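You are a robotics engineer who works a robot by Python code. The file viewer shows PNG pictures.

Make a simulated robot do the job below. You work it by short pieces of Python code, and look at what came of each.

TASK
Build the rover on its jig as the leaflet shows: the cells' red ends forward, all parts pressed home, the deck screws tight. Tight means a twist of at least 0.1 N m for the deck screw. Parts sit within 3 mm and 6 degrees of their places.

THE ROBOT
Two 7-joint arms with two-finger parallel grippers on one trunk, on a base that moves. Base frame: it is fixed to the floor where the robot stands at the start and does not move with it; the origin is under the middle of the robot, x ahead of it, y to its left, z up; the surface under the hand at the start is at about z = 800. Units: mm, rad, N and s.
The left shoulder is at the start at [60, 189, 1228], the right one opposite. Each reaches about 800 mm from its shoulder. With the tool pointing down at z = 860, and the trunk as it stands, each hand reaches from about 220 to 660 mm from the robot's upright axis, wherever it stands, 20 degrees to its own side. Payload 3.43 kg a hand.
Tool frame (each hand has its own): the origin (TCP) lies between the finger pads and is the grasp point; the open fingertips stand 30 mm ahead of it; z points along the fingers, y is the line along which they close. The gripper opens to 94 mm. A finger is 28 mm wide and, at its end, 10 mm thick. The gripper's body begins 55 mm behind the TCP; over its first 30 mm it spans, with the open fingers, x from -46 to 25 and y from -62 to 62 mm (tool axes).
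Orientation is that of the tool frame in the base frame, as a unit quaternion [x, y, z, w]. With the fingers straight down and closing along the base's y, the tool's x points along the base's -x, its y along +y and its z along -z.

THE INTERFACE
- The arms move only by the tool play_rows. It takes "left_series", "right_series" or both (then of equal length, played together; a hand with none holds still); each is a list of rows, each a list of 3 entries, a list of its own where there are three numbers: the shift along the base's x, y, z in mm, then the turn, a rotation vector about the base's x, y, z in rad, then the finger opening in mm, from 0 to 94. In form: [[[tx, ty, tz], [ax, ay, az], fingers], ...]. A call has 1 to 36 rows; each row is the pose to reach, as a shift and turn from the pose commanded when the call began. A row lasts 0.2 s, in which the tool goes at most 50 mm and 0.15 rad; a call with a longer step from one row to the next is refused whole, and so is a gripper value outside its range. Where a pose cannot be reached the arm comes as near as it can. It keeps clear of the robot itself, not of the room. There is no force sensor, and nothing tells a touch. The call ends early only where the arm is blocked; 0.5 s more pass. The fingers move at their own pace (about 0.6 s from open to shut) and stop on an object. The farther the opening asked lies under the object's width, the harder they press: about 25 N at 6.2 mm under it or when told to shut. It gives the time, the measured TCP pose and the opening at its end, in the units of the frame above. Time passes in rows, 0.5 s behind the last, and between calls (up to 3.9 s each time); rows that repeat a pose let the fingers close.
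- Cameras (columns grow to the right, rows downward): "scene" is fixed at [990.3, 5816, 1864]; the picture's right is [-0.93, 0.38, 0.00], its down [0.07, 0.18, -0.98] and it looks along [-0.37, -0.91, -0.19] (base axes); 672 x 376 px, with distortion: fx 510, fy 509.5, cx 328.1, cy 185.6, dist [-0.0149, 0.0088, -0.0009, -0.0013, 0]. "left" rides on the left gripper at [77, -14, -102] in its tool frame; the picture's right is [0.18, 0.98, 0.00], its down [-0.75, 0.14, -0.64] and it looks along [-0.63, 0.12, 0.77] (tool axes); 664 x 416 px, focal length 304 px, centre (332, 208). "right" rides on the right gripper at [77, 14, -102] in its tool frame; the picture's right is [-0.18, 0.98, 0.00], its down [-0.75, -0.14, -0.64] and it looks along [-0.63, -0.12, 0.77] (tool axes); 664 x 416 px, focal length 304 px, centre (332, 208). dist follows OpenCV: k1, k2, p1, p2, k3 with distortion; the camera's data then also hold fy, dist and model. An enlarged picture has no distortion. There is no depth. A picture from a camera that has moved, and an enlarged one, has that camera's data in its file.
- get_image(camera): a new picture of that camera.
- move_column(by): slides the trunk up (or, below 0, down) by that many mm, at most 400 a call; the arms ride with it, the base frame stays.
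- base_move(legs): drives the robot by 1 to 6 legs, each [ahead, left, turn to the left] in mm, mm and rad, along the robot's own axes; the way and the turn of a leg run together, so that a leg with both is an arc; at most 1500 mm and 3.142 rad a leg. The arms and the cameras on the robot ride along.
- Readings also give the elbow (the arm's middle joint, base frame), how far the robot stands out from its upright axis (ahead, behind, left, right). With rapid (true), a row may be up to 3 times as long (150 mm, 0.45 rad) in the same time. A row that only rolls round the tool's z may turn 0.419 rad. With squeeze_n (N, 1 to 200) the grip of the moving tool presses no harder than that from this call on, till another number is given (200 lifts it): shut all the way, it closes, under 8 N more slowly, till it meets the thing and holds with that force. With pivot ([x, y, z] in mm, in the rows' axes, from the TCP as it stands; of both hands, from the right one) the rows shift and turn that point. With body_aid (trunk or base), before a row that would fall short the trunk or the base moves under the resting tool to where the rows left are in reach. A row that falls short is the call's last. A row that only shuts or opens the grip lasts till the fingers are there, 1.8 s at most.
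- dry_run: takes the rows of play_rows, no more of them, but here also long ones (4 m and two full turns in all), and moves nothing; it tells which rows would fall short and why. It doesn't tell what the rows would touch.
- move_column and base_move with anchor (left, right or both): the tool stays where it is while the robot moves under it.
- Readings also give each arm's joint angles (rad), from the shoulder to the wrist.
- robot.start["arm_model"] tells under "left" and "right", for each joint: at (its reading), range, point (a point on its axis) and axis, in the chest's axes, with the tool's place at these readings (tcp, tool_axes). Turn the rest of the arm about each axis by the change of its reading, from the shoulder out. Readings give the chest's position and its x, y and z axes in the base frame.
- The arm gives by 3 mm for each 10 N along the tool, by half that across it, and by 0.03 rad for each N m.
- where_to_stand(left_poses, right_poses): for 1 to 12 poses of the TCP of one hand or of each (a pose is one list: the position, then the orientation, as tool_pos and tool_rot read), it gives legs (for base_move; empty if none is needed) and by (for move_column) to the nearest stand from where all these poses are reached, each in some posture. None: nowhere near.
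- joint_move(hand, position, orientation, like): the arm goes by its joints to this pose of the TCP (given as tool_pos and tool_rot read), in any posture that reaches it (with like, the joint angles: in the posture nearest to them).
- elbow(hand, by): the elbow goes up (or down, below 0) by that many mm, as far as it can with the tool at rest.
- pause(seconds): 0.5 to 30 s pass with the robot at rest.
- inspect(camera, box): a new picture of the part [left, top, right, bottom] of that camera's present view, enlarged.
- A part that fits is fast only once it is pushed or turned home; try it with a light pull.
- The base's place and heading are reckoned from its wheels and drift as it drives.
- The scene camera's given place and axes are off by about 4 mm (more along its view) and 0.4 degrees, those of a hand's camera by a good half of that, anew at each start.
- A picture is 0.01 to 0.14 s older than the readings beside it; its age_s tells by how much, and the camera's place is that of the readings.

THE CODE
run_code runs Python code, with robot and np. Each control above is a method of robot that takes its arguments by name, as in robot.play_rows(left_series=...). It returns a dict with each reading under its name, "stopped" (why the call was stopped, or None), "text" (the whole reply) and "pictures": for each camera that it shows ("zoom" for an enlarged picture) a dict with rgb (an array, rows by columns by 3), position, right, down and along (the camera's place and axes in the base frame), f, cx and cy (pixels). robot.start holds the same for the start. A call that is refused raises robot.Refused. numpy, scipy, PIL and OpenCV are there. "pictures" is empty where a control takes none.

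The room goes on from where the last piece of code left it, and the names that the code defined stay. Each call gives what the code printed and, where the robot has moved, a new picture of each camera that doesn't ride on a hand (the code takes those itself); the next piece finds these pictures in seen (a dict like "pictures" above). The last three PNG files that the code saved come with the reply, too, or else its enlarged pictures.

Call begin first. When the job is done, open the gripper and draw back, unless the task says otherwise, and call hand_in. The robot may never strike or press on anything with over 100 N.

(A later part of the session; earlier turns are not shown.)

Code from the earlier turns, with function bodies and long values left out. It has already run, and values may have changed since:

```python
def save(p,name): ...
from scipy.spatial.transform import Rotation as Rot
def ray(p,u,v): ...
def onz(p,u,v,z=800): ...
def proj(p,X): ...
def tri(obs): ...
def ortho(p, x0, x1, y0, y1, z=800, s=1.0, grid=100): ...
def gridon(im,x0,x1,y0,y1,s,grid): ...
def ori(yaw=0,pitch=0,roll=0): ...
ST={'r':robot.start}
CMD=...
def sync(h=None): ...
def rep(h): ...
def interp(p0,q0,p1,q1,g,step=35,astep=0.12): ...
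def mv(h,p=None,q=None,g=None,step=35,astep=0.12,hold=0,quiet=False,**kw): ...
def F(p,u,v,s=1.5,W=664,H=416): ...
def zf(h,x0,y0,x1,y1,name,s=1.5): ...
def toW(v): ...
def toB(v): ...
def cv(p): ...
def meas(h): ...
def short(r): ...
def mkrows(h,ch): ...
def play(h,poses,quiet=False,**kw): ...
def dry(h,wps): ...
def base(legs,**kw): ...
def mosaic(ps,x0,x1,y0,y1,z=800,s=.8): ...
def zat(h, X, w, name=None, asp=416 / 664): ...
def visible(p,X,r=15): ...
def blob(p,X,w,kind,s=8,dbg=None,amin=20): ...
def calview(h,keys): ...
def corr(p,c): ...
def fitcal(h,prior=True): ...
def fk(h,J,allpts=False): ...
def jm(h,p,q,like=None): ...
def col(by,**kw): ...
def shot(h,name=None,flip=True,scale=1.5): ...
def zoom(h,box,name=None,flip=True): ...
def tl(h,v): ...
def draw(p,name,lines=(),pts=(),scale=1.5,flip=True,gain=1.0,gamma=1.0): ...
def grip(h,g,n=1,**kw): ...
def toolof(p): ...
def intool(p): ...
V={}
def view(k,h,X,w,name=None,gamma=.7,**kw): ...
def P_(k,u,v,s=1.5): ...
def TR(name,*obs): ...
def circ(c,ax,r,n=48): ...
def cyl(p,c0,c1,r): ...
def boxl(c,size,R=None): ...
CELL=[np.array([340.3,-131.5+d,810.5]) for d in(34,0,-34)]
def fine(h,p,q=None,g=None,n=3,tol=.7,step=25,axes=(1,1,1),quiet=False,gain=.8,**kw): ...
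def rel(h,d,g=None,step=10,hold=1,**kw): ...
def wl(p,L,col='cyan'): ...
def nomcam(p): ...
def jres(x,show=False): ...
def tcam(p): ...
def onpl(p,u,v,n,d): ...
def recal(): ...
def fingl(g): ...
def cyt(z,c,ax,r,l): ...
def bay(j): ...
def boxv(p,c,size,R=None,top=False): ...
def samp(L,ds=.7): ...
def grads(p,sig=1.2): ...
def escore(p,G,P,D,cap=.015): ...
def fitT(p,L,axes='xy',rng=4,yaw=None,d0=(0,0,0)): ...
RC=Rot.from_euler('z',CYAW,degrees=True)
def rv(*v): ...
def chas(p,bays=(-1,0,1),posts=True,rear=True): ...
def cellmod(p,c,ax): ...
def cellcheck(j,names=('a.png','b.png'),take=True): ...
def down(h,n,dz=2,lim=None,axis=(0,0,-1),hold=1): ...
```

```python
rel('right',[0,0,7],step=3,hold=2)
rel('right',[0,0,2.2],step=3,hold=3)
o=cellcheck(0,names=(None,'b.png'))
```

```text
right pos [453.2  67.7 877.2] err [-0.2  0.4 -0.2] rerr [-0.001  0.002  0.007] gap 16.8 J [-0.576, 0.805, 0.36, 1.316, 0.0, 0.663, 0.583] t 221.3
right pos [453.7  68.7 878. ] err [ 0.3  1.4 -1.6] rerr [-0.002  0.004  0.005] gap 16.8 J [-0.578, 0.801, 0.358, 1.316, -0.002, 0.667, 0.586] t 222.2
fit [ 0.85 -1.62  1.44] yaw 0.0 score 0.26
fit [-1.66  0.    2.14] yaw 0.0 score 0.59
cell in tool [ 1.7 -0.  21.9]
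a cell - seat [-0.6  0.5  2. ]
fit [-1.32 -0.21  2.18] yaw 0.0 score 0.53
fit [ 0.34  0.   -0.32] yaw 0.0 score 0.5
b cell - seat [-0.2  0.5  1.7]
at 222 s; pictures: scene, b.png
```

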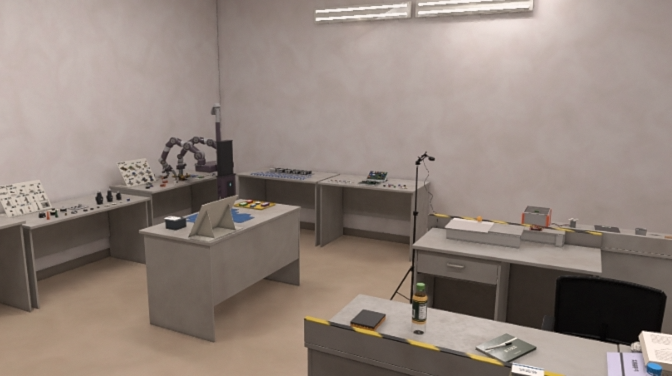

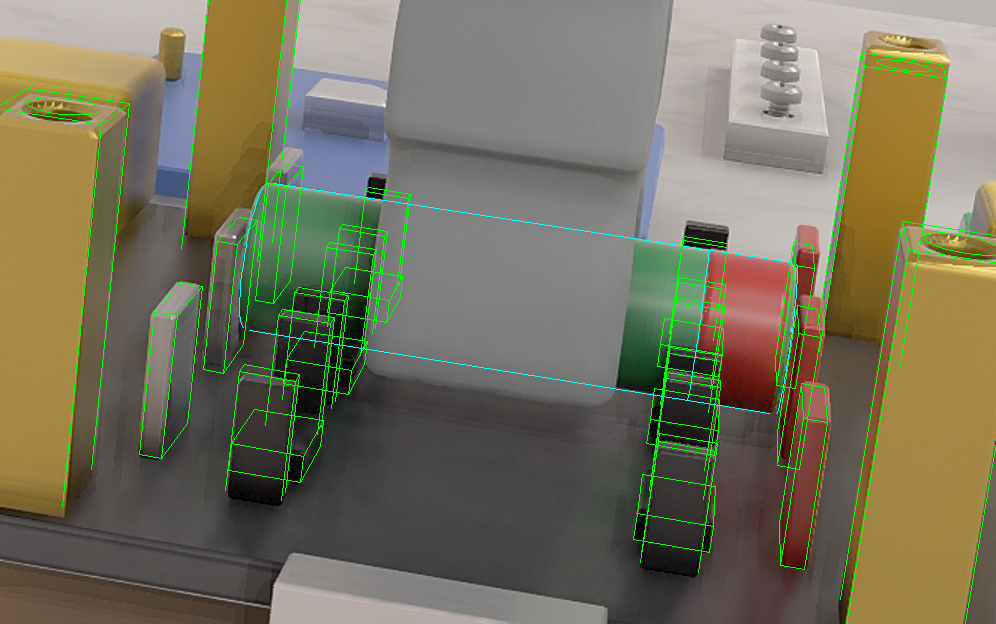

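```python
rel('right',[0,0,-8],step=2,hold=2)
rel('right',[0,0,5],step=3,hold=1)
grip('right',24,2)
o=cellcheck(0,names=(None,'b.png'))
mv('right',CMD['right'][0]+[0,0,60],step=15,quiet=True)
def getcell(i):
    mv('right',CELL[i]+[0,0,125],ori(0,0),g=25,quiet=True)
    fine('right',CELL[i]+[0,0,46],ori(0,0))
    z=view('t','right',CELL[i]+[-10,0,5],55);d,L=fitT(z,cellmod(z,CELL[i],[1,0,0]),'xy');P,Q=toolof(z);e=CELL[i]+d-P;print('cell-tool',e.round(1));draw(z,'a.png',L,gamma=.7)
    return e
e=getcell(1)
```

```text
right pos [454.1  68.  876.6] err [0.6 0.7 5. ] rerr [-0.003  0.001  0.005] gap 16.8 J [-0.578, 0.813, 0.356, 1.306, -0.002, 0.668, 0.588] t 223.5
right pos [454.   68.2 876.6] err [ 0.6  0.9 -0. ] rerr [-0.005  0.002  0.005] gap 16.8 J [-0.579, 0.806, 0.358, 1.312, -0.003, 0.667, 0.59] t 224.2
right pos [454.   67.3 877.8] err [0.5 0.  1.2] rerr [-0.003  0.003  0.005] gap 23.6 J [-0.579, 0.805, 0.358, 1.312, -0.003, 0.668, 0.59] t 225.0
fit [ 0.56 -1.3  -0.8 ] yaw 0.0 score 0.3
fit [-1.59  0.    1.59] yaw 0.0 score 0.69
cell in tool [ 1.6 -0.  22.4]
a cell - seat [-0.5  0.2  1.8]
fit [-1.34  0.06  1.51] yaw 0.0 score 0.55
fit [ 0.45  0.   -1.27] yaw 0.0 score 0.51
b cell - seat [-0.1  0.2  0.5]
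right at [ 340.2 -130.9  856.9] e [-0.1  0.6  0.4] re [ 0.003 -0.001  0.002] off [-0.4  0.9 -0.7] it 2 gap 25.0 J [-0.201, 0.368, 0.716, 1.925, 0.01, 0.129, 0.19]
fit [1.91 0.16 0.  ] yaw 0.0 score 0.82
cell-tool [  0.7  -0.6 -47.2]
at 232 s; pictures: scene, b.png, a.png
```

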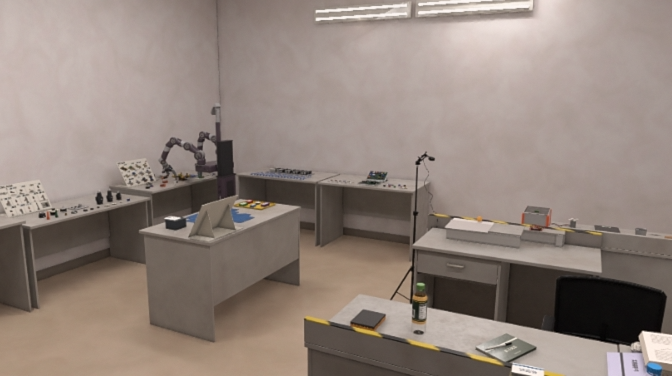

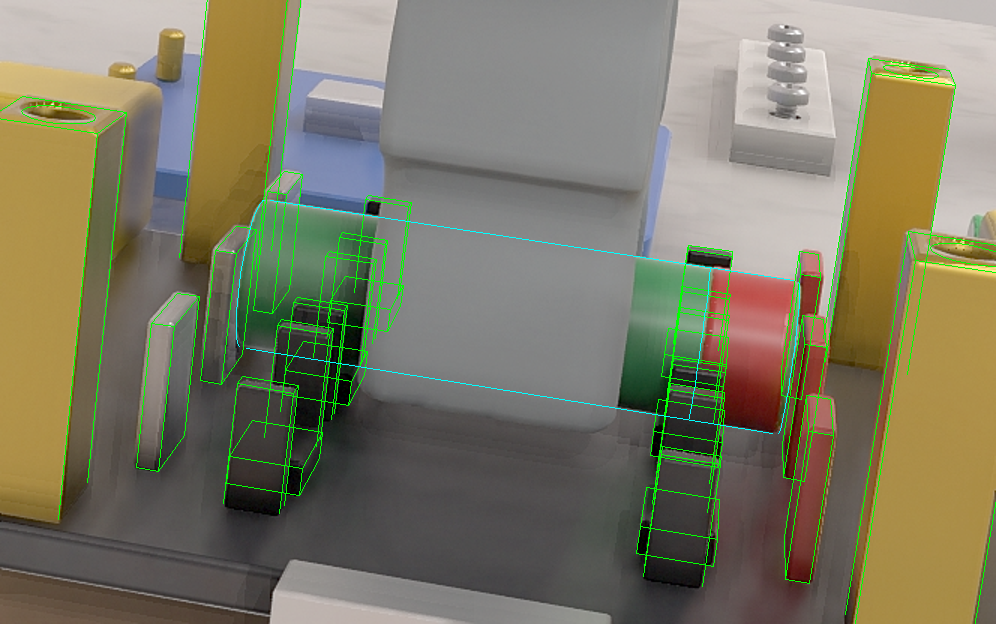

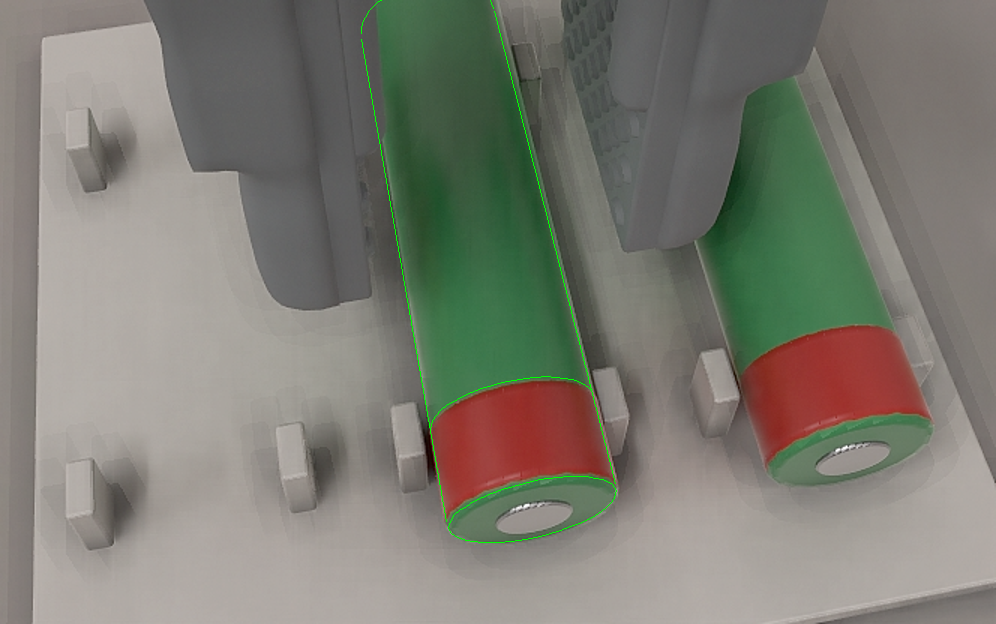

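```python
def carrycell(e,j):
    rel('right',[e[0]-.7,e[1],-20],step=7,quiet=True);grip('right',0,2);rel('right',[0,0,30],step=10,quiet=True)
    mv('right',[345,CMD['right'][0][1],935],ori(0,0),quiet=True)
    mv('right',[452.8,67.3+31*j,935],ori(-.7,0),quiet=True)
    mv('right',[452.8,67.3+31*j,895],ori(-.7,0),step=15,hold=2)
    return cellcheck(j)
o=carrycell(e,-1)
```

```text
right pos [ 341.2 -130.9  836.8] err [1.4 0.2 1. ] rerr [ 0.003 -0.001  0.002] gap 16.8 J [-0.199, 0.428, 0.738, 1.883, 0.021, 0.089, 0.178] t 233.5
right pos [454.3  36.9 895. ] err [1.5 0.6 0. ] rerr [0.    0.    0.003] gap 16.7 J [-0.52, 0.705, 0.396, 1.389, 0.0, 0.649, 0.529] t 238.6
fit [ 1.16 -0.75  0.35] yaw 0.0 score 0.29
fit [-1.62  0.   -0.37] yaw 0.0 score 0.59
cell in tool [ 1.6 -0.  24.4]
a cell - seat [ 0.   0.  18.2]
fit [-1.18 -0.11  1.4 ] yaw 0.0 score 0.44
fit [ 0.4   0.   -1.31] yaw 0.0 score 0.8
b cell - seat [ 0.4  0.  16.9]
at 239 s; pictures: scene, a.png, b.png
```

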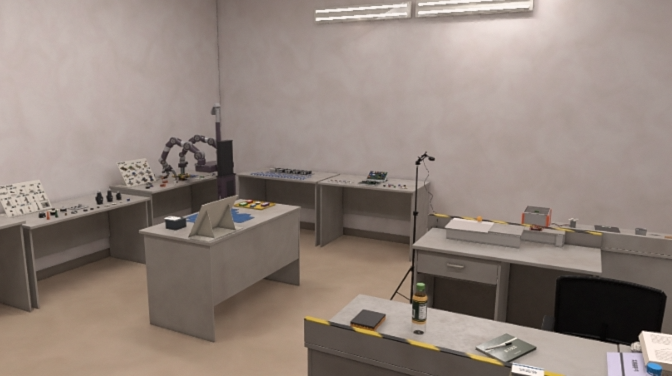

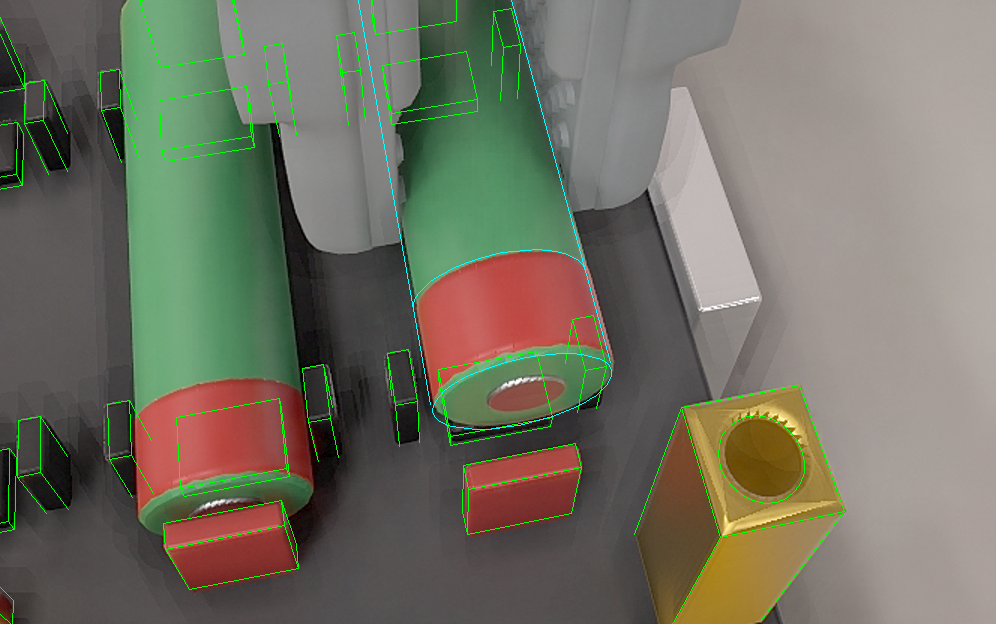

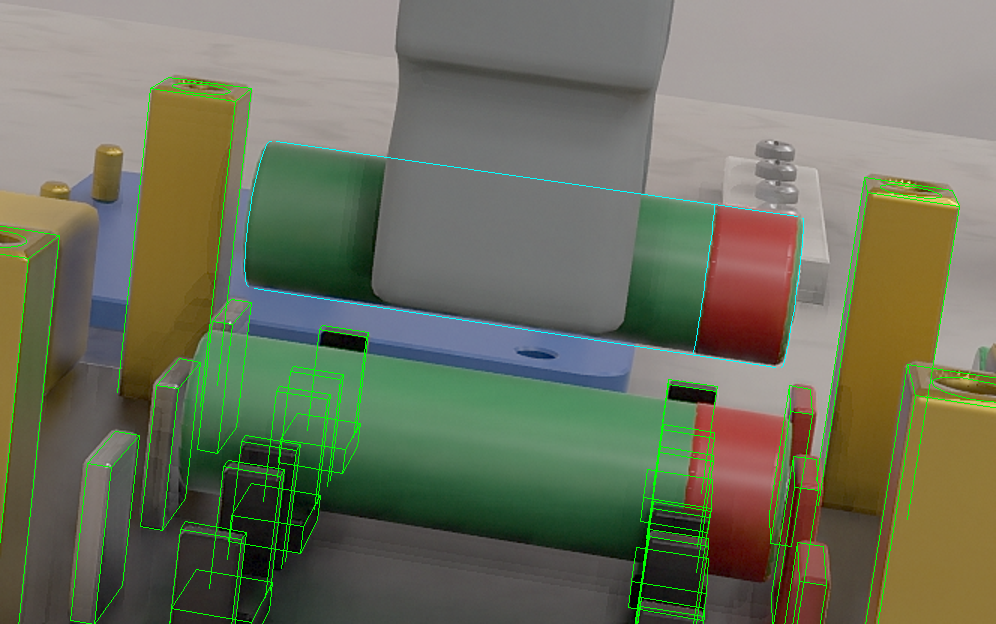

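```python
down('right',4,3,lim=3) and down('right',2,3,lim=8)
while CMD['right'][0][2]>872 and down('right',1,2,lim=8): pass
o=cellcheck(-1)
```

```text
cmd [452.8  36.3 892. ] at [453.8  36.  892. ] err [ 1.  -0.3  0. ] lag 0.0 rerr [0.    0.    0.003] gap 16.7
 cmd [452.8  36.3 889. ] at [453.   37.  889.4] err [0.2 0.7 0.4] lag 0.4 rerr [-0.003  0.001  0.003] gap 16.7
 cmd [452.8  36.3 886. ] at [453.7  36.4 886.4] err [0.9 0.1 0.4] lag 0.4 rerr [-0.003  0.001  0.003] gap 16.7
 cmd [452.8  36.3 883. ] at [453.8  36.7 885.7] err [1.  0.4 2.7] lag 2.7 rerr [-0.001 -0.003  0.003] gap 16.7
 cmd [452.8  36.3 880. ] at [454.1  37.3 883.3] err [1.3 1.  3.3] lag 3.3 rerr [ 0.001 -0.002  0.003] gap 16.7
 cmd [452.8  36.3 877. ] at [454.5  37.2 881.1] err [1.7 0.9 4.1] lag 4.1 rerr [0.    0.    0.003] gap 16.7
 cmd [452.8  36.3 875. ] at [453.4  37.5 879. ] err [0.6 1.2 4. ] lag 4.0 rerr [0.    0.    0.003] gap 16.7
 cmd [452.8  36.3 873. ] at [453.4  37.5 878.9] err [0.6 1.2 5.9] lag 5.9 rerr [ 0.001 -0.002  0.003] gap 16.7
 cmd [452.8  36.3 871. ] at [453.4  37.5 878.8] err [0.6 1.2 7.8] lag 7.8 rerr [-0.001 -0.003  0.003] gap 16.7
fit [ 0.74 -1.77  0.62] yaw 0.0 score 0.26
fit [-1.56  0.   -0.59] yaw 0.0 score 0.54
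cell in tool [ 1.6 -0.  24.6]
a cell - seat [-0.5  0.6  1.5]
fit [ 0.3  -0.21  0.4 ] yaw 0.0 score 0.47
fit [ 0.16  0.   -0.92] yaw 0.0 score 0.44
b cell - seat [-0.3  0.6  0.6]
at 244 s; pictures: scene, a.png, b.png
```

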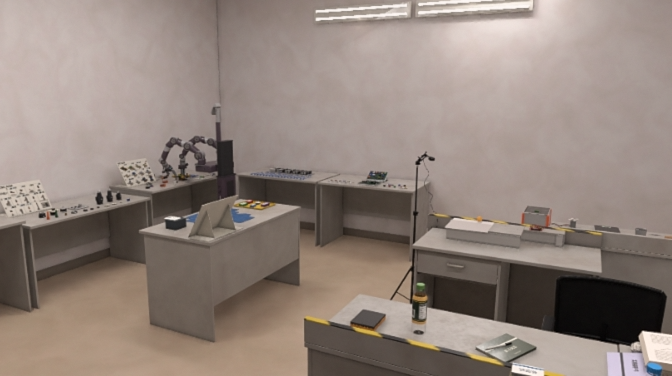

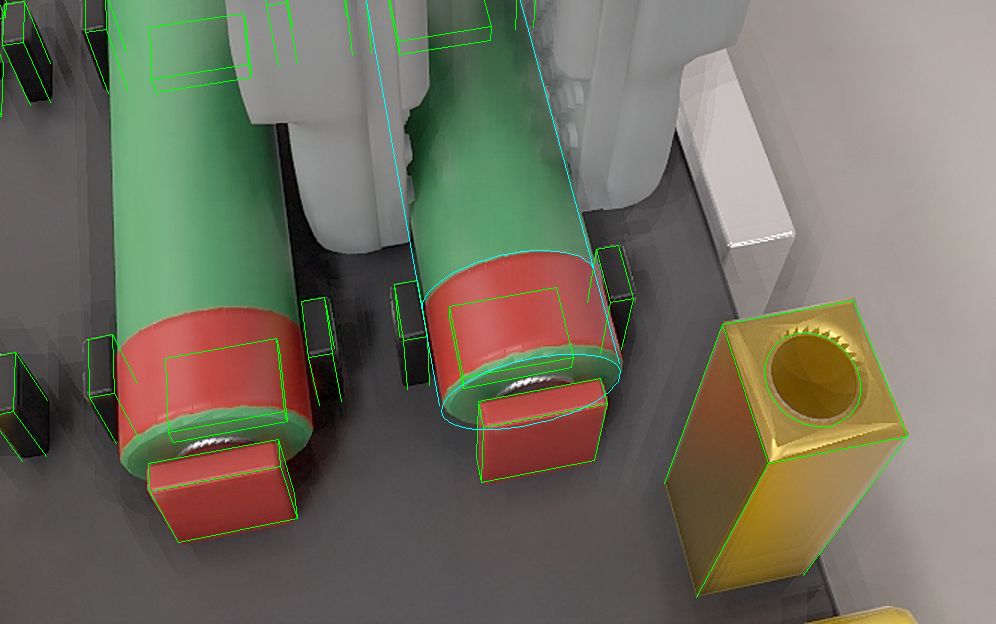

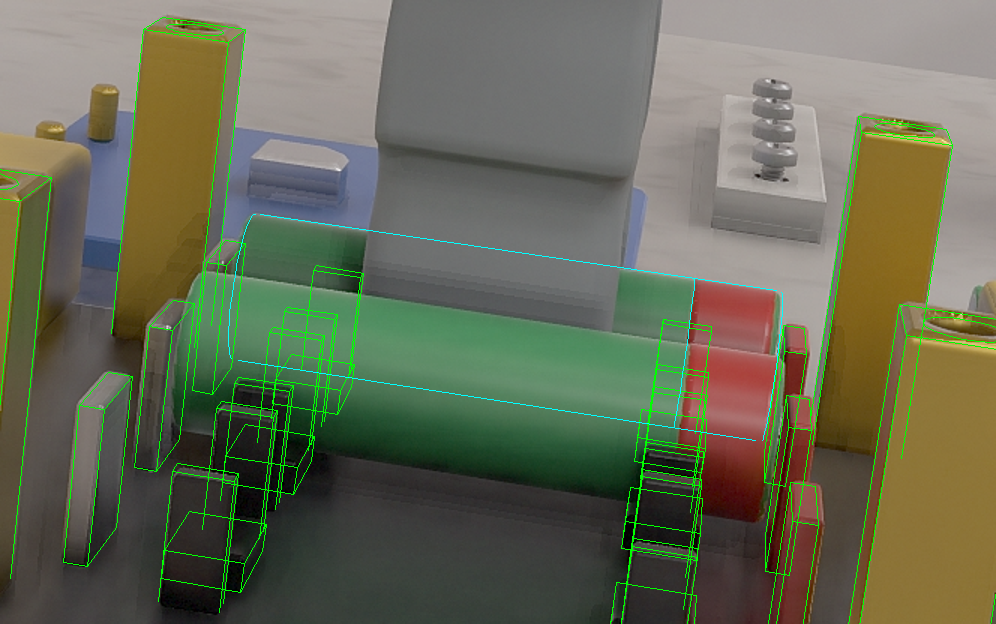

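```python
rel('right',[0,0,7],step=3,quiet=True)
grip('right',21,2)
mv('right',CMD['right'][0]+[0,0,57],step=12,quiet=True)
e=getcell(2)
assert np.abs(e[:2]).max()<3
o=carrycell(e,1)
```

```text
right pos [453.4  37.4 879.1] err [0.6 1.1 1.1] rerr [0.    0.    0.003] gap 20.7 J [-0.518, 0.738, 0.408, 1.374, 0.002, 0.621, 0.525] t 245.4
right at [ 340.2 -166.4  856.5] e [-0.1 -0.9  0. ] re [-0.002 -0.001 -0.   ] off [-1.   0.4 -0.2] it 2 gap 24.6 J [-0.082, 0.361, 0.74, 1.925, -0.017, 0.113, 0.099]
fit [-0.51  0.69  0.  ] yaw 0.0 score 0.82
cell-tool [  0.2   0.1 -47.1]
right pos [ 339.1 -165.4  838. ] err [ 0.3 -0.4  1.7] rerr [ 0.  0. -0.] gap 16.8 J [-0.087, 0.421, 0.766, 1.885, -0.03, 0.072, 0.115] t 253.3
right pos [454.2  98.7 896.9] err [1.4 0.4 1.9] rerr [0.    0.    0.001] gap 16.8 J [-0.628, 0.822, 0.342, 1.234, 0.0, 0.742, 0.637] t 258.6
fit [ 0.36 -1.    1.  ] yaw 0.0 score 0.25
fit [-0.63  0.   -0.63] yaw 0.0 score 0.59
cell in tool [ 0.6 -0.  24.6]
a cell - seat [ 0.9 -0.6 17.6]
fit [-0.27  1.18  0.81] yaw 0.0 score 0.56
fit [ 0.3   0.   -0.44] yaw 0.0 score 0.71
b cell - seat [ 1.2 -0.6 17.2]
at 259 s; pictures: scene, a.png, b.png
```

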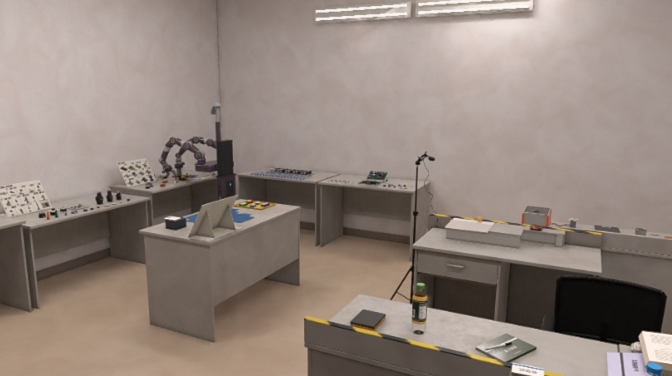

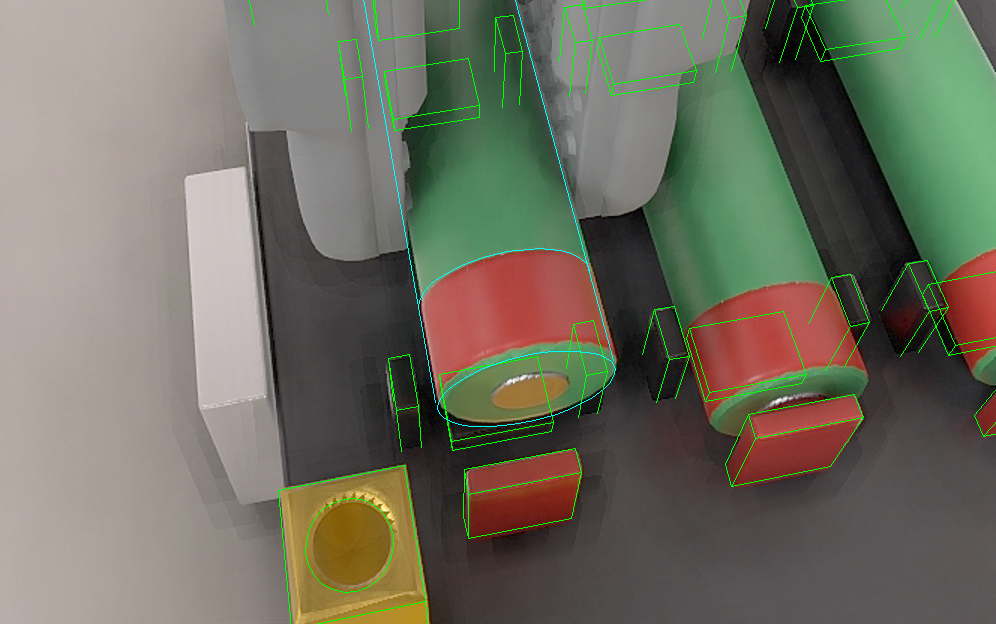

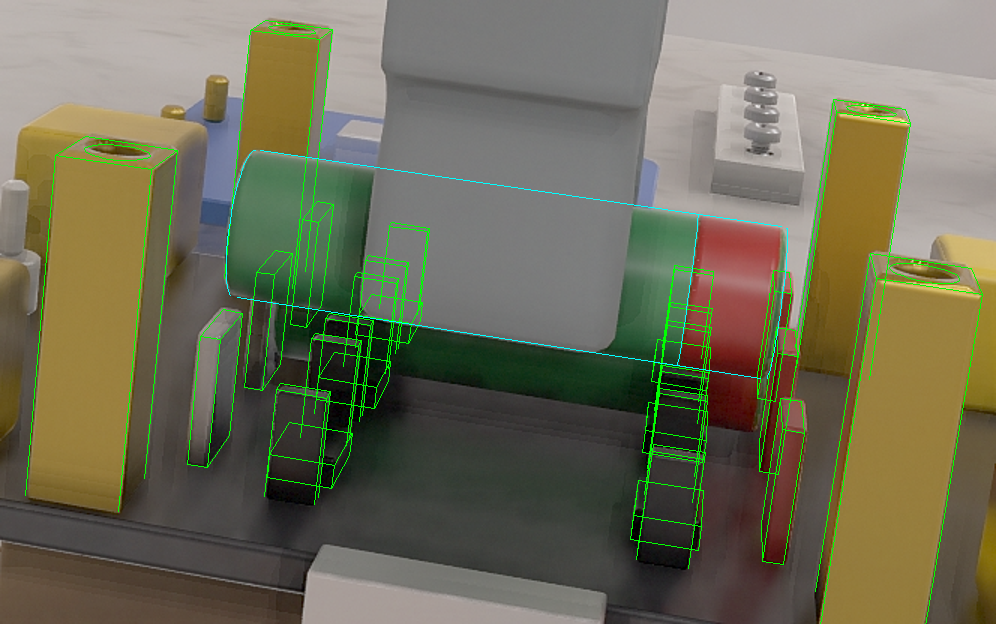

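```python
rel('right',[-1.1,.6,-2],hold=2)
o=cellcheck(1,names=(None,None))
rel('right',[-o[1][0]*.7,-o[0][1]*.7,0],quiet=True)
if down('right',3,3,lim=3) :
    while CMD['right'][0][2]>871.5 and down('right',1,2,lim=8): pass
o=cellcheck(1)
```

```text
right pos [453.2  98.6 894. ] err [ 1.5 -0.3  1. ] rerr [0.    0.    0.001] gap 16.8 J [-0.63, 0.824, 0.344, 1.234, 0.0, 0.738, 0.639] t 259.3
fit [ 1.05 -1.88 -0.68] yaw 0.0 score 0.24
fit [-0.48  0.   -0.82] yaw 0.0 score 0.59
cell in tool [ 0.5 -0.  24.8]
a cell - seat [-0.2  0.  16.7]
fit [-0.28  1.04  1.31] yaw 0.0 score 0.52
fit [ 0.56  0.   -1.62] yaw 0.0 score 0.76
b cell - seat [ 0.4  0.  15.1]
 cmd [451.4  98.9 890. ] at [452.9  98.1 891.4] err [ 1.5 -0.8  1.4] lag 1.4 rerr [0.    0.    0.001] gap 16.8
 cmd [451.4  98.9 887. ] at [453.4  98.2 887.9] err [ 2.  -0.7  0.9] lag 0.9 rerr [0.    0.    0.001] gap 16.8
 cmd [451.4  98.9 884. ] at [453.6  98.7 886.2] err [ 2.1 -0.2  2.2] lag 2.2 rerr [0.    0.    0.001] gap 16.8
 cmd [451.4  98.9 882. ] at [452.5  98.7 885.3] err [ 1.  -0.2  3.3] lag 3.3 rerr [ 0.003 -0.001  0.001] gap 16.8
 cmd [451.4  98.9 880. ] at [452.5  99.2 883.2] err [1.1 0.3 3.2] lag 3.2 rerr [0.    0.    0.001] gap 16.8
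 cmd [451.4  98.9 878. ] at [452.6  98.8 880.8] err [ 1.2 -0.1  2.8] lag 2.8 rerr [ 0.001 -0.002  0.001] gap 16.8
 cmd [451.4  98.9 876. ] at [452.4 100.4 879.4] err [1.  1.5 3.4] lag 3.4 rerr [0.    0.    0.001] gap 16.8
 cmd [451.4  98.9 874. ] at [452.4 100.4 879.4] err [1.  1.5 5.4] lag 5.4 rerr [0.    0.    0.001] gap 16.8
 cmd [451.4  98.9 872. ] at [452.4 100.4 879.4] err [1.  1.5 7.4] lag 7.4 rerr [ 0.001 -0.002  0.001] gap 16.8
 cmd [451.4  98.9 870. ] at [452.3 100.5 879.3] err [0.9 1.6 9.3] lag 9.3 rerr [ 0.001 -0.002  0.001] gap 16.8
fit [ 0.87 -1.35 -0.09] yaw 0.0 score 0.23
fit [-0.59  0.   -0.73] yaw 0.0 score 0.57
cell in tool [ 0.6 -0.  24.7]
a cell - seat [-0.5  0.6  1.2]
fit [0.01 0.32 1.09] yaw 0.0 score 0.46
fit [ 0.46  0.   -0.88] yaw 0.0 score 0.52
b cell - seat [0.  0.6 0.3]
at 265 s; pictures: scene, a.png, b.png
```

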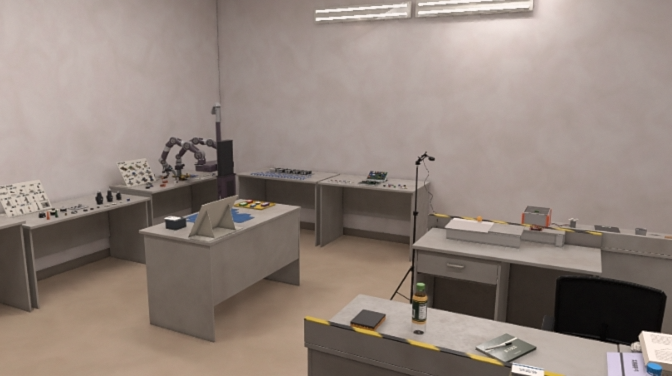

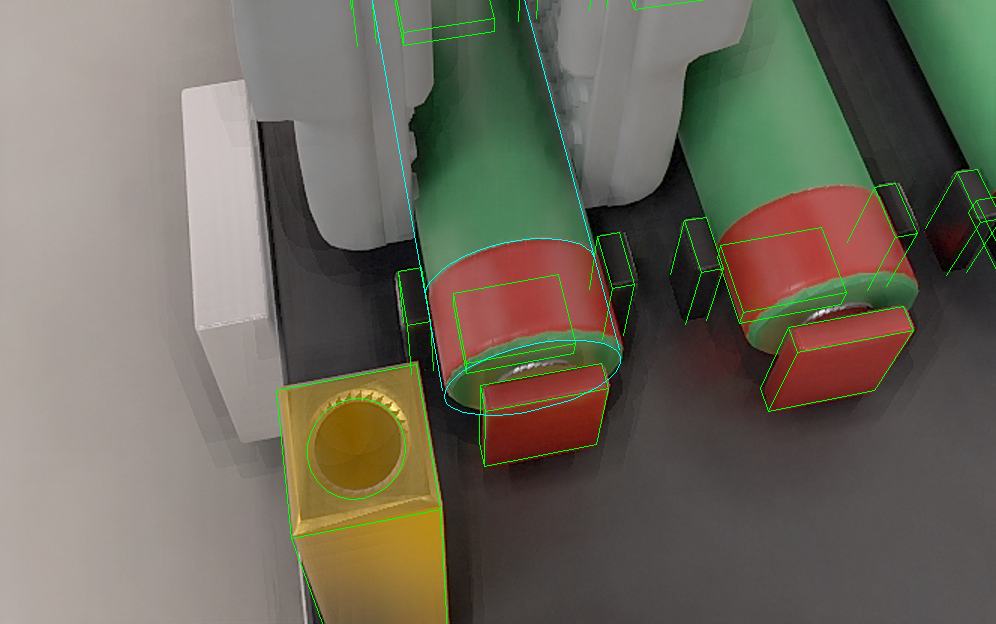

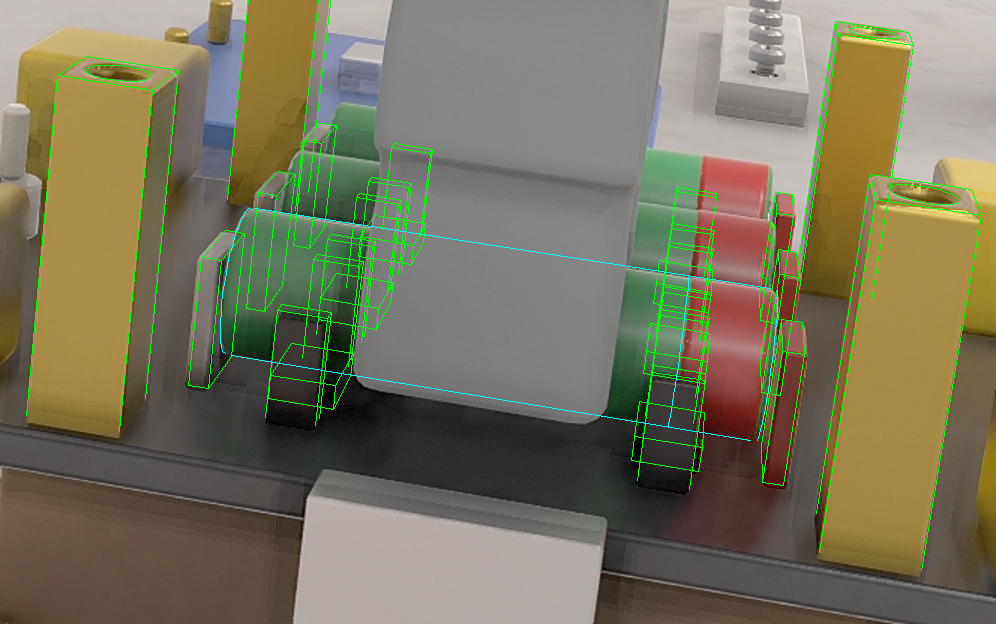

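```python
rel('right',[0.5,1,8.5],step=3,quiet=True)
grip('right',21,2,quiet=True)
mv('right',CMD['right'][0]+[0,0,57],step=12,quiet=True)
mv('right',[350,-200,940],ori(0,0),g=94,quiet=True)
mv('right',[300,-353,900],ori(0,0))
view('n1','right',[315,-353,820],45,'a.png')
mv('right',[320,-365,900],ori(90,0))
view('n2','right',[315,-353,820],45,'b.png')
```

```text
right pos [ 299.3 -353.5  902.3] err [-0.7 -0.5  2.3] rerr [ 0.001 -0.002  0.002] gap 93.7 J [0.606, 0.25, 0.682, 1.951, 0.01, 0.258, -0.614] t 272.6
right pos [ 321.9 -364.9  900.8] err [1.9 0.1 0.8] rerr [ 0.001  0.004 -0.   ] gap 93.7 J [0.599, 0.311, 0.648, 1.871, 0.002, 0.318, -2.171] t 275.9
at 276 s; pictures: scene, a.png, b.png
```

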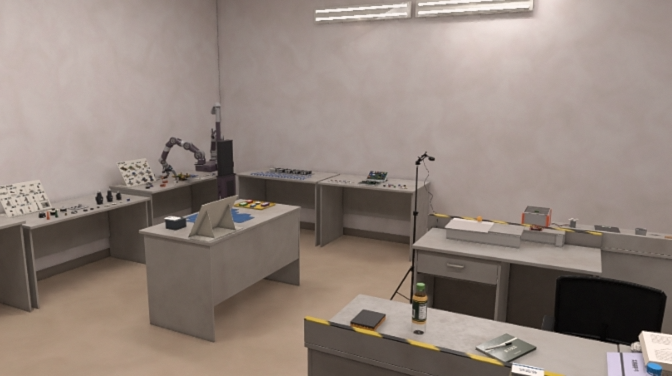

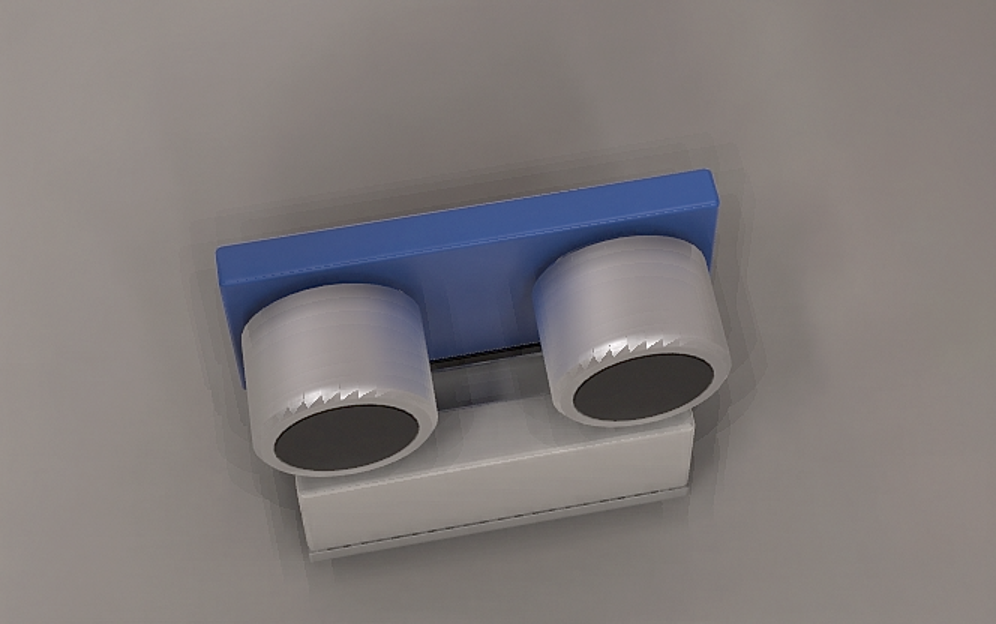

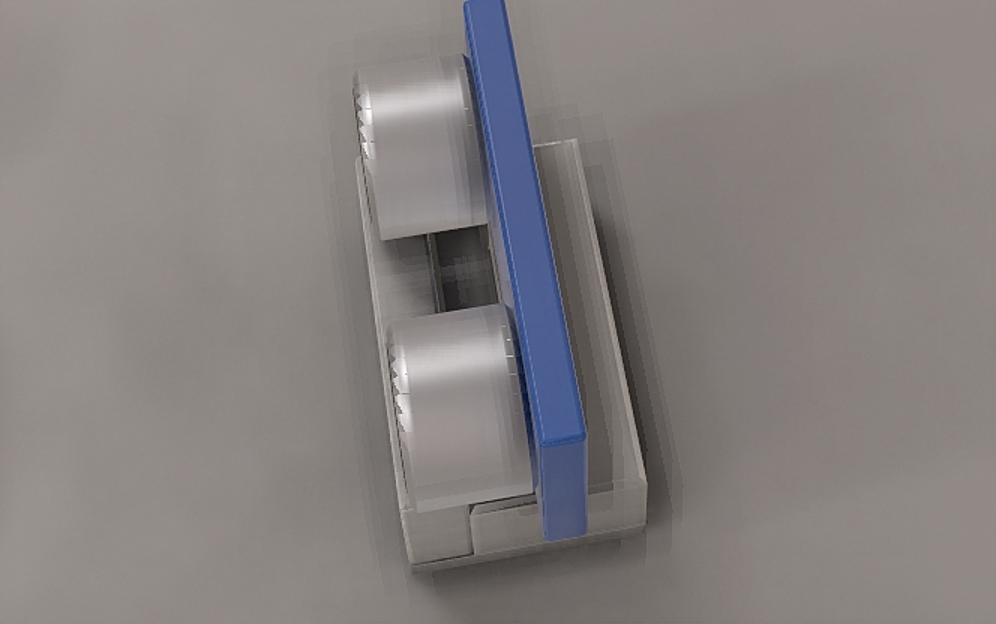

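```python
TR('top -y rear',('n1',711,170),('n2',586,435));TR('top -y front',('n1',719,203),('n2',540,444));TR('top +y front',('n1',220,284),('n2',464,3))
TR('stand front -y top',('n1',694,422),('n2',402,511));TR('stand front -y bottom',('n1',689,493),('n2',413,571))
for u,v in((346,437),(643,387)):print('eye',onpl(*P_('n1',u,v),[1,0,0],304.5))
print('board bottom',onpl(*P_('n2',544,541),[0,1,0],-374),onpl(*P_('n2',587,536),[0,1,0],-374))
for u,v in((358,393),(556,428),(549,502),(340,463),(375,417),(530,443),(526,470),(365,445),(368,408),(538,436),(534,478),(356,449)):print(RC.inv().apply(onz(*P_('f3',u,v),850.6)-rv(0,0,0)).round(1))
TR('slot corner',('s3',758,458),('f3',340,463))
mv('right',[318,-390,880],ori(90,25))
view('n3','right',[315,-353,820],45,'a.png')
```

```text
top -y rear [ 318.8 -372.3  833.6] [0.68, 0.68]
top -y front [ 315.2 -372.3  833.7] [0.47, 0.47]
top +y front [ 315.8 -328.9  833.4] [0.45, 0.45]
stand front -y top [ 303.5 -368.4  816.1] [0.32, 0.32]
stand front -y bottom [ 303.3 -368.4  801.5] [0.66, 0.66]
eye [ 304.5   -337.82   823.023]
eye [ 304.5   -363.908  822.399]
board bottom [ 315.265 -374.     818.654] [ 318.971 -374.     817.968]
[-88.7  15.2   9. ]
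[-88.4 -16.3   9. ]
[-100.2  -16.9    9. ]
[-100.4   15.3    9. ]
[-92.1  11.7   9. ]
[-91.6 -12.7   9. ]
[-96.  -12.8   9. ]
[-96.8  12.2   9. ]
[-90.8  13.1   9. ]
[-90.2 -13.8   9. ]
[-97.  -14.1   9. ]
[-97.7  13.4   9. ]
slot corner [352.   85.5 850.5] [0.26, 0.26]
right pos [ 318.7 -389.7  880.7] err [0.7 0.3 0.7] rerr [-0.003  0.001  0.002] gap 93.7 J [0.843, 0.583, 0.581, 1.574, 0.41, 0.78, -2.765] t 277.8
at 278 s; pictures: scene, a.png
```

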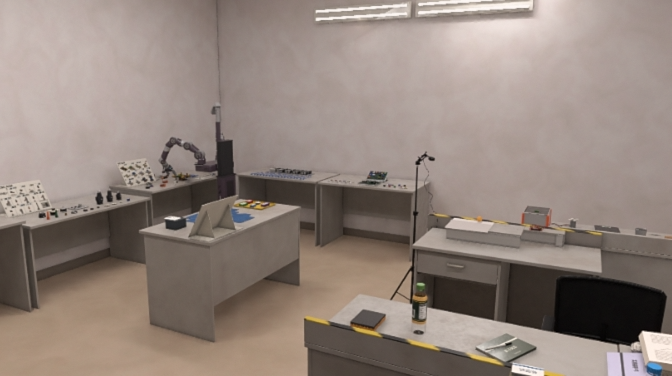

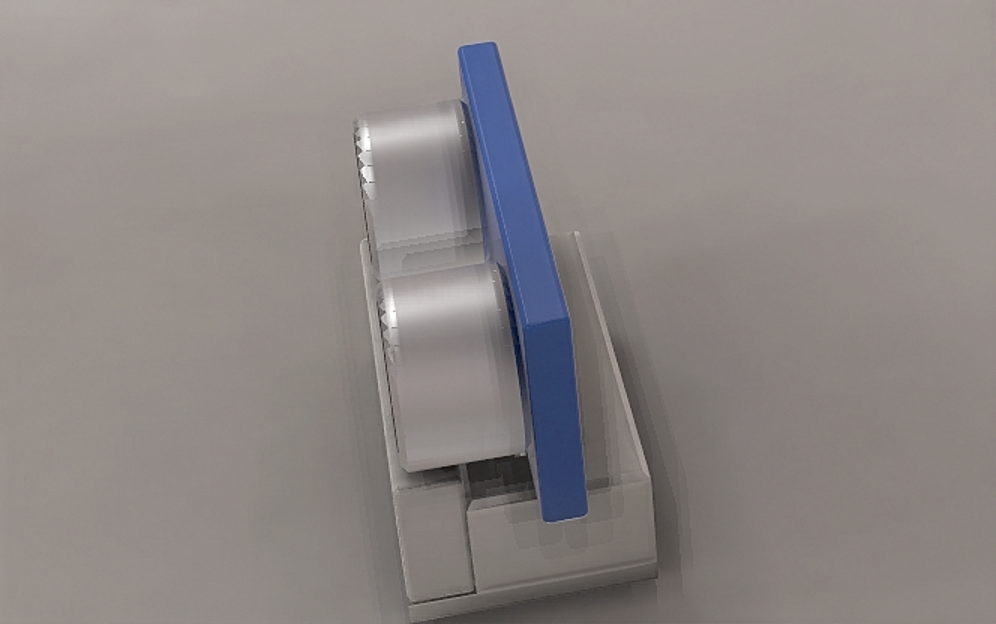

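```python
def sonar(p,c,R=None,tab=False):
    # c: centre of the board; eyes toward -x of R
    R=R or Rot.identity();c=np.array(c,float);L=boxv(p,c,[3.7,44,20],R)
    for s in(1,-1):
        a=c+R.apply([-1.85,13*s,0]);b=c+R.apply([-12.6,13*s,0]);L+=cyl(p,a,b,8)[2:]
    if tab:L+=boxv(p,c+R.apply([0,0,-15]),[3.7,24,10],R)
    return L
SO=np.array([317.2,-350.6,823.6])
for k in('n1','n2','n3'):d,L=fitT(V[k],sonar(V[k],SO),'xyz',yaw=SO)
mv('right',[312,-351,900],ori(90,0),g=30,quiet=True)
fine('right',[311.8,-350.6,872],ori(90,0))
z=view('t','right',SO,45);d,L=fitT(z,sonar(z,SO),'xy');P,Q=toolof(z);e=SO+d+[-5.4,0,0]-P;print(e);draw(z,'a.png',L,gamma=.7)
```

```text
fit [ 0.24 -0.41 -1.46] yaw -0.37 score 0.79
fit [0.41 0.38 0.16] yaw -0.54 score 0.87
fit [ 0.85  4.16 -3.97] yaw -0.72 score 0.82
right at [ 312.8 -351.5  871.1] e [ 1.  -0.9 -0.9] re [-0.003 -0.001 -0.   ] off [-0.1 -0.4 -0.9] it 2 gap 29.6 J [0.574, 0.361, 0.689, 1.894, -0.005, 0.195, -2.14]
fit [0.7 0.4 0. ] yaw 0.0 score 0.71
[ -0.488   0.481 -47.64 ]
at 282 s; pictures: scene, a.png
```

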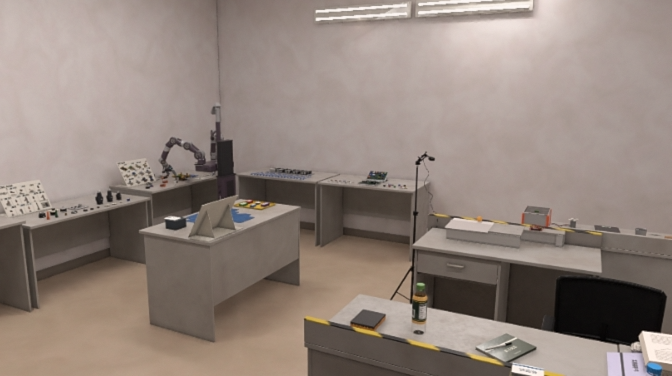

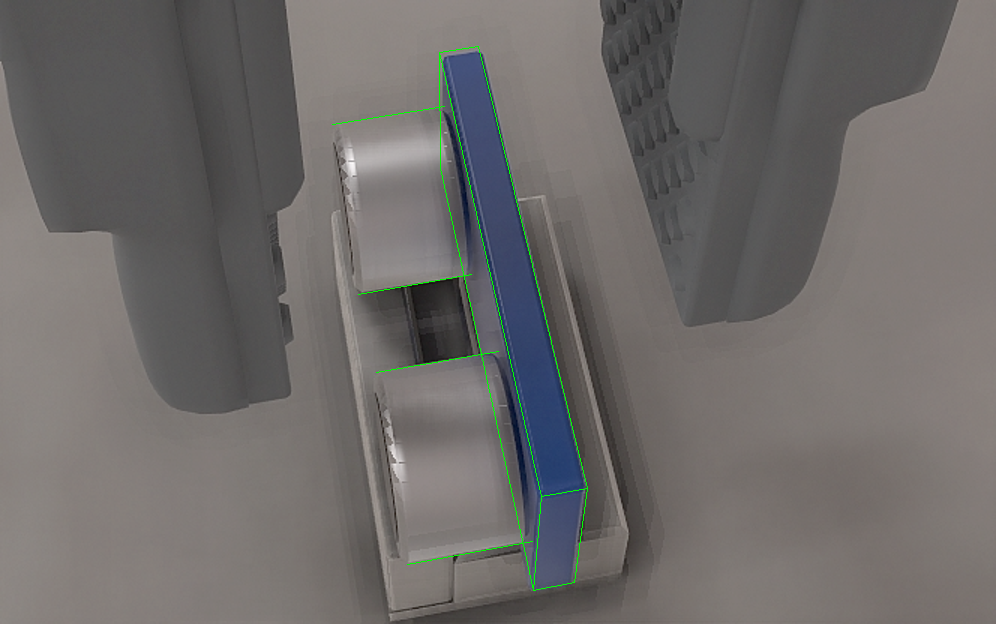

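```python
rel('right',[-.3,.4,-23],step=7);grip('right',0,2)
rel('right',[0,0,35],step=6)
z=view('t','right',tl('right',[0,0,28]),40);P,Q=toolof(z)
c=P+Q.apply([0,-5.2,24]);Rs=Q*ori(90,0).inv();d,L=fitT(z,sonar(z,c,Rs),'xyz',rng=2.4);print(Q.inv().apply(c+d-P));draw(z,'a.png',L,gamma=.7)
```

```text
right pos [ 312.7 -351.9  849.7] err [ 1.3 -1.4  1.6] rerr [ 0.    -0.002 -0.   ] gap 29.6 J [0.572, 0.426, 0.717, 1.854, -0.007, 0.143, -2.136] t 283.1
right pos [ 312.3 -352.3  850. ] err [ 0.9 -1.7  1.9] rerr [ 0.001  0.    -0.   ] gap 14.2 J [0.572, 0.428, 0.716, 1.852, -0.012, 0.147, -2.131] t 283.9
right pos [ 311.6 -350.   884.6] err [0.2 0.6 1.5] rerr [ 0.001  0.    -0.   ] gap 14.2 J [0.572, 0.326, 0.674, 1.916, -0.007, 0.225, -2.136] t 285.6
fit [ 0.66  0.01 -1.5 ] yaw 0.0 score 0.67
[-0.017 -5.863 25.503]
at 286 s; pictures: scene, a.png
```

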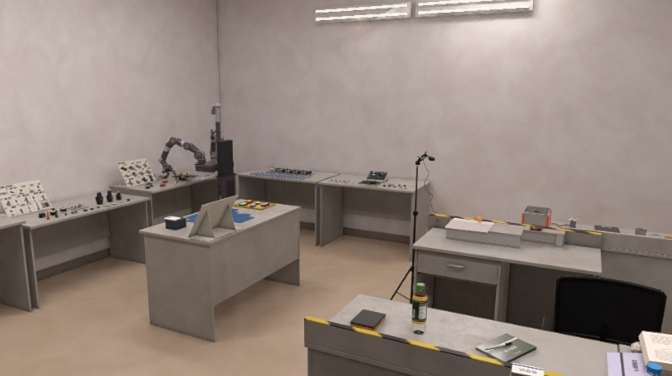

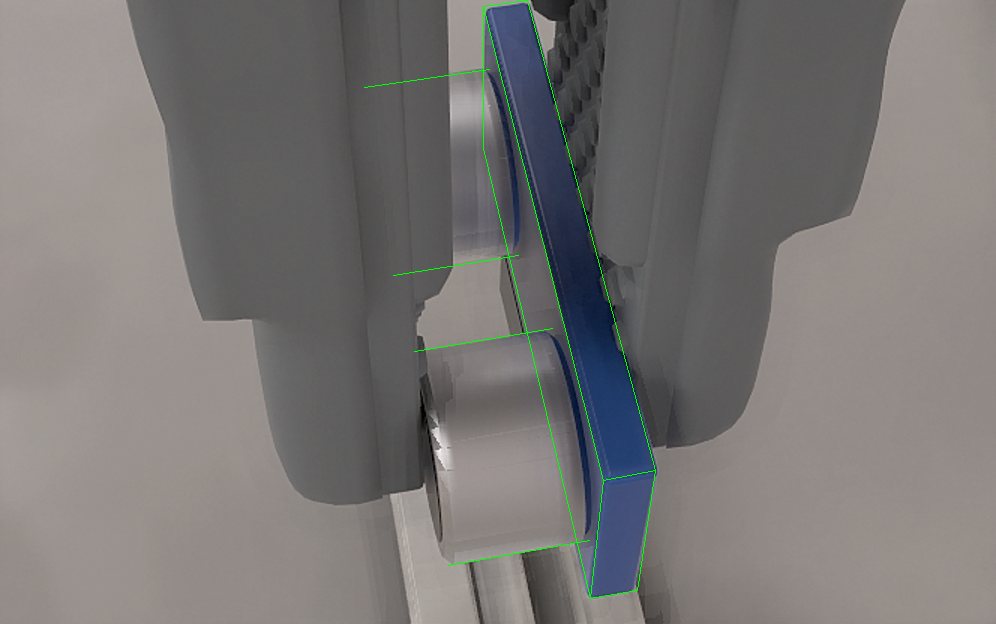

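```python
SOT=np.array([0,-5.9,25.5])
mv('left',[365,225,905],ori(-90,36))
mv('right',[330,-200,945],ori(90,0),quiet=True)
tgt=rv(-94,0,19)
mv('right',[tgt[0]-5.9,tgt[1]-1.5,945],ori(89.3,0),quiet=True)
fine('right',[tgt[0]-5.9+.7,tgt[1]-1.5,tgt[2]+25.5+20],ori(89.3,0))
def motors(p,sel=((-1,1),(-1,-1),(1,1),(1,-1))):
    return sum([boxv(p,rv(s*69,t*45,13),[28,24,26],RC) for s,t in sel],[])
def sock(p):
    return boxv(p,rv(-94,0,4.5),[11.8,32,9],RC)+[l for l in boxl(rv(-94,0,9),[6.8,27,0],RC)[:1]]
za=view('a','right',rv(-90,0,20),60);draw(za,'a.png',sock(za)+motors(za)+chas(za),gamma=.6)
zb=view('b','left',rv(-90,0,20),55);draw(zb,'b.png',sock(zb)+motors(zb)+chas(zb),gamma=.6)
```

```text
left pos [365.  224.9 903.9] err [-0.  -0.1 -1.1] rerr [ 0.001 -0.001  0.003] gap 94.0 J [0.473, 0.674, 0.278, 1.974, 0.876, 0.747, -2.855] t 286.8
right at [352.7  69.5 907.4] e [-0.1  0.6  1.3] re [-0.002  0.001  0.003] off [-1.5  0.1 -0.4] it 2 gap 14.1 J [-0.724, 0.499, 0.511, 1.635, -0.005, 0.497, -0.834]
at 294 s; pictures: scene, a.png, b.png
```

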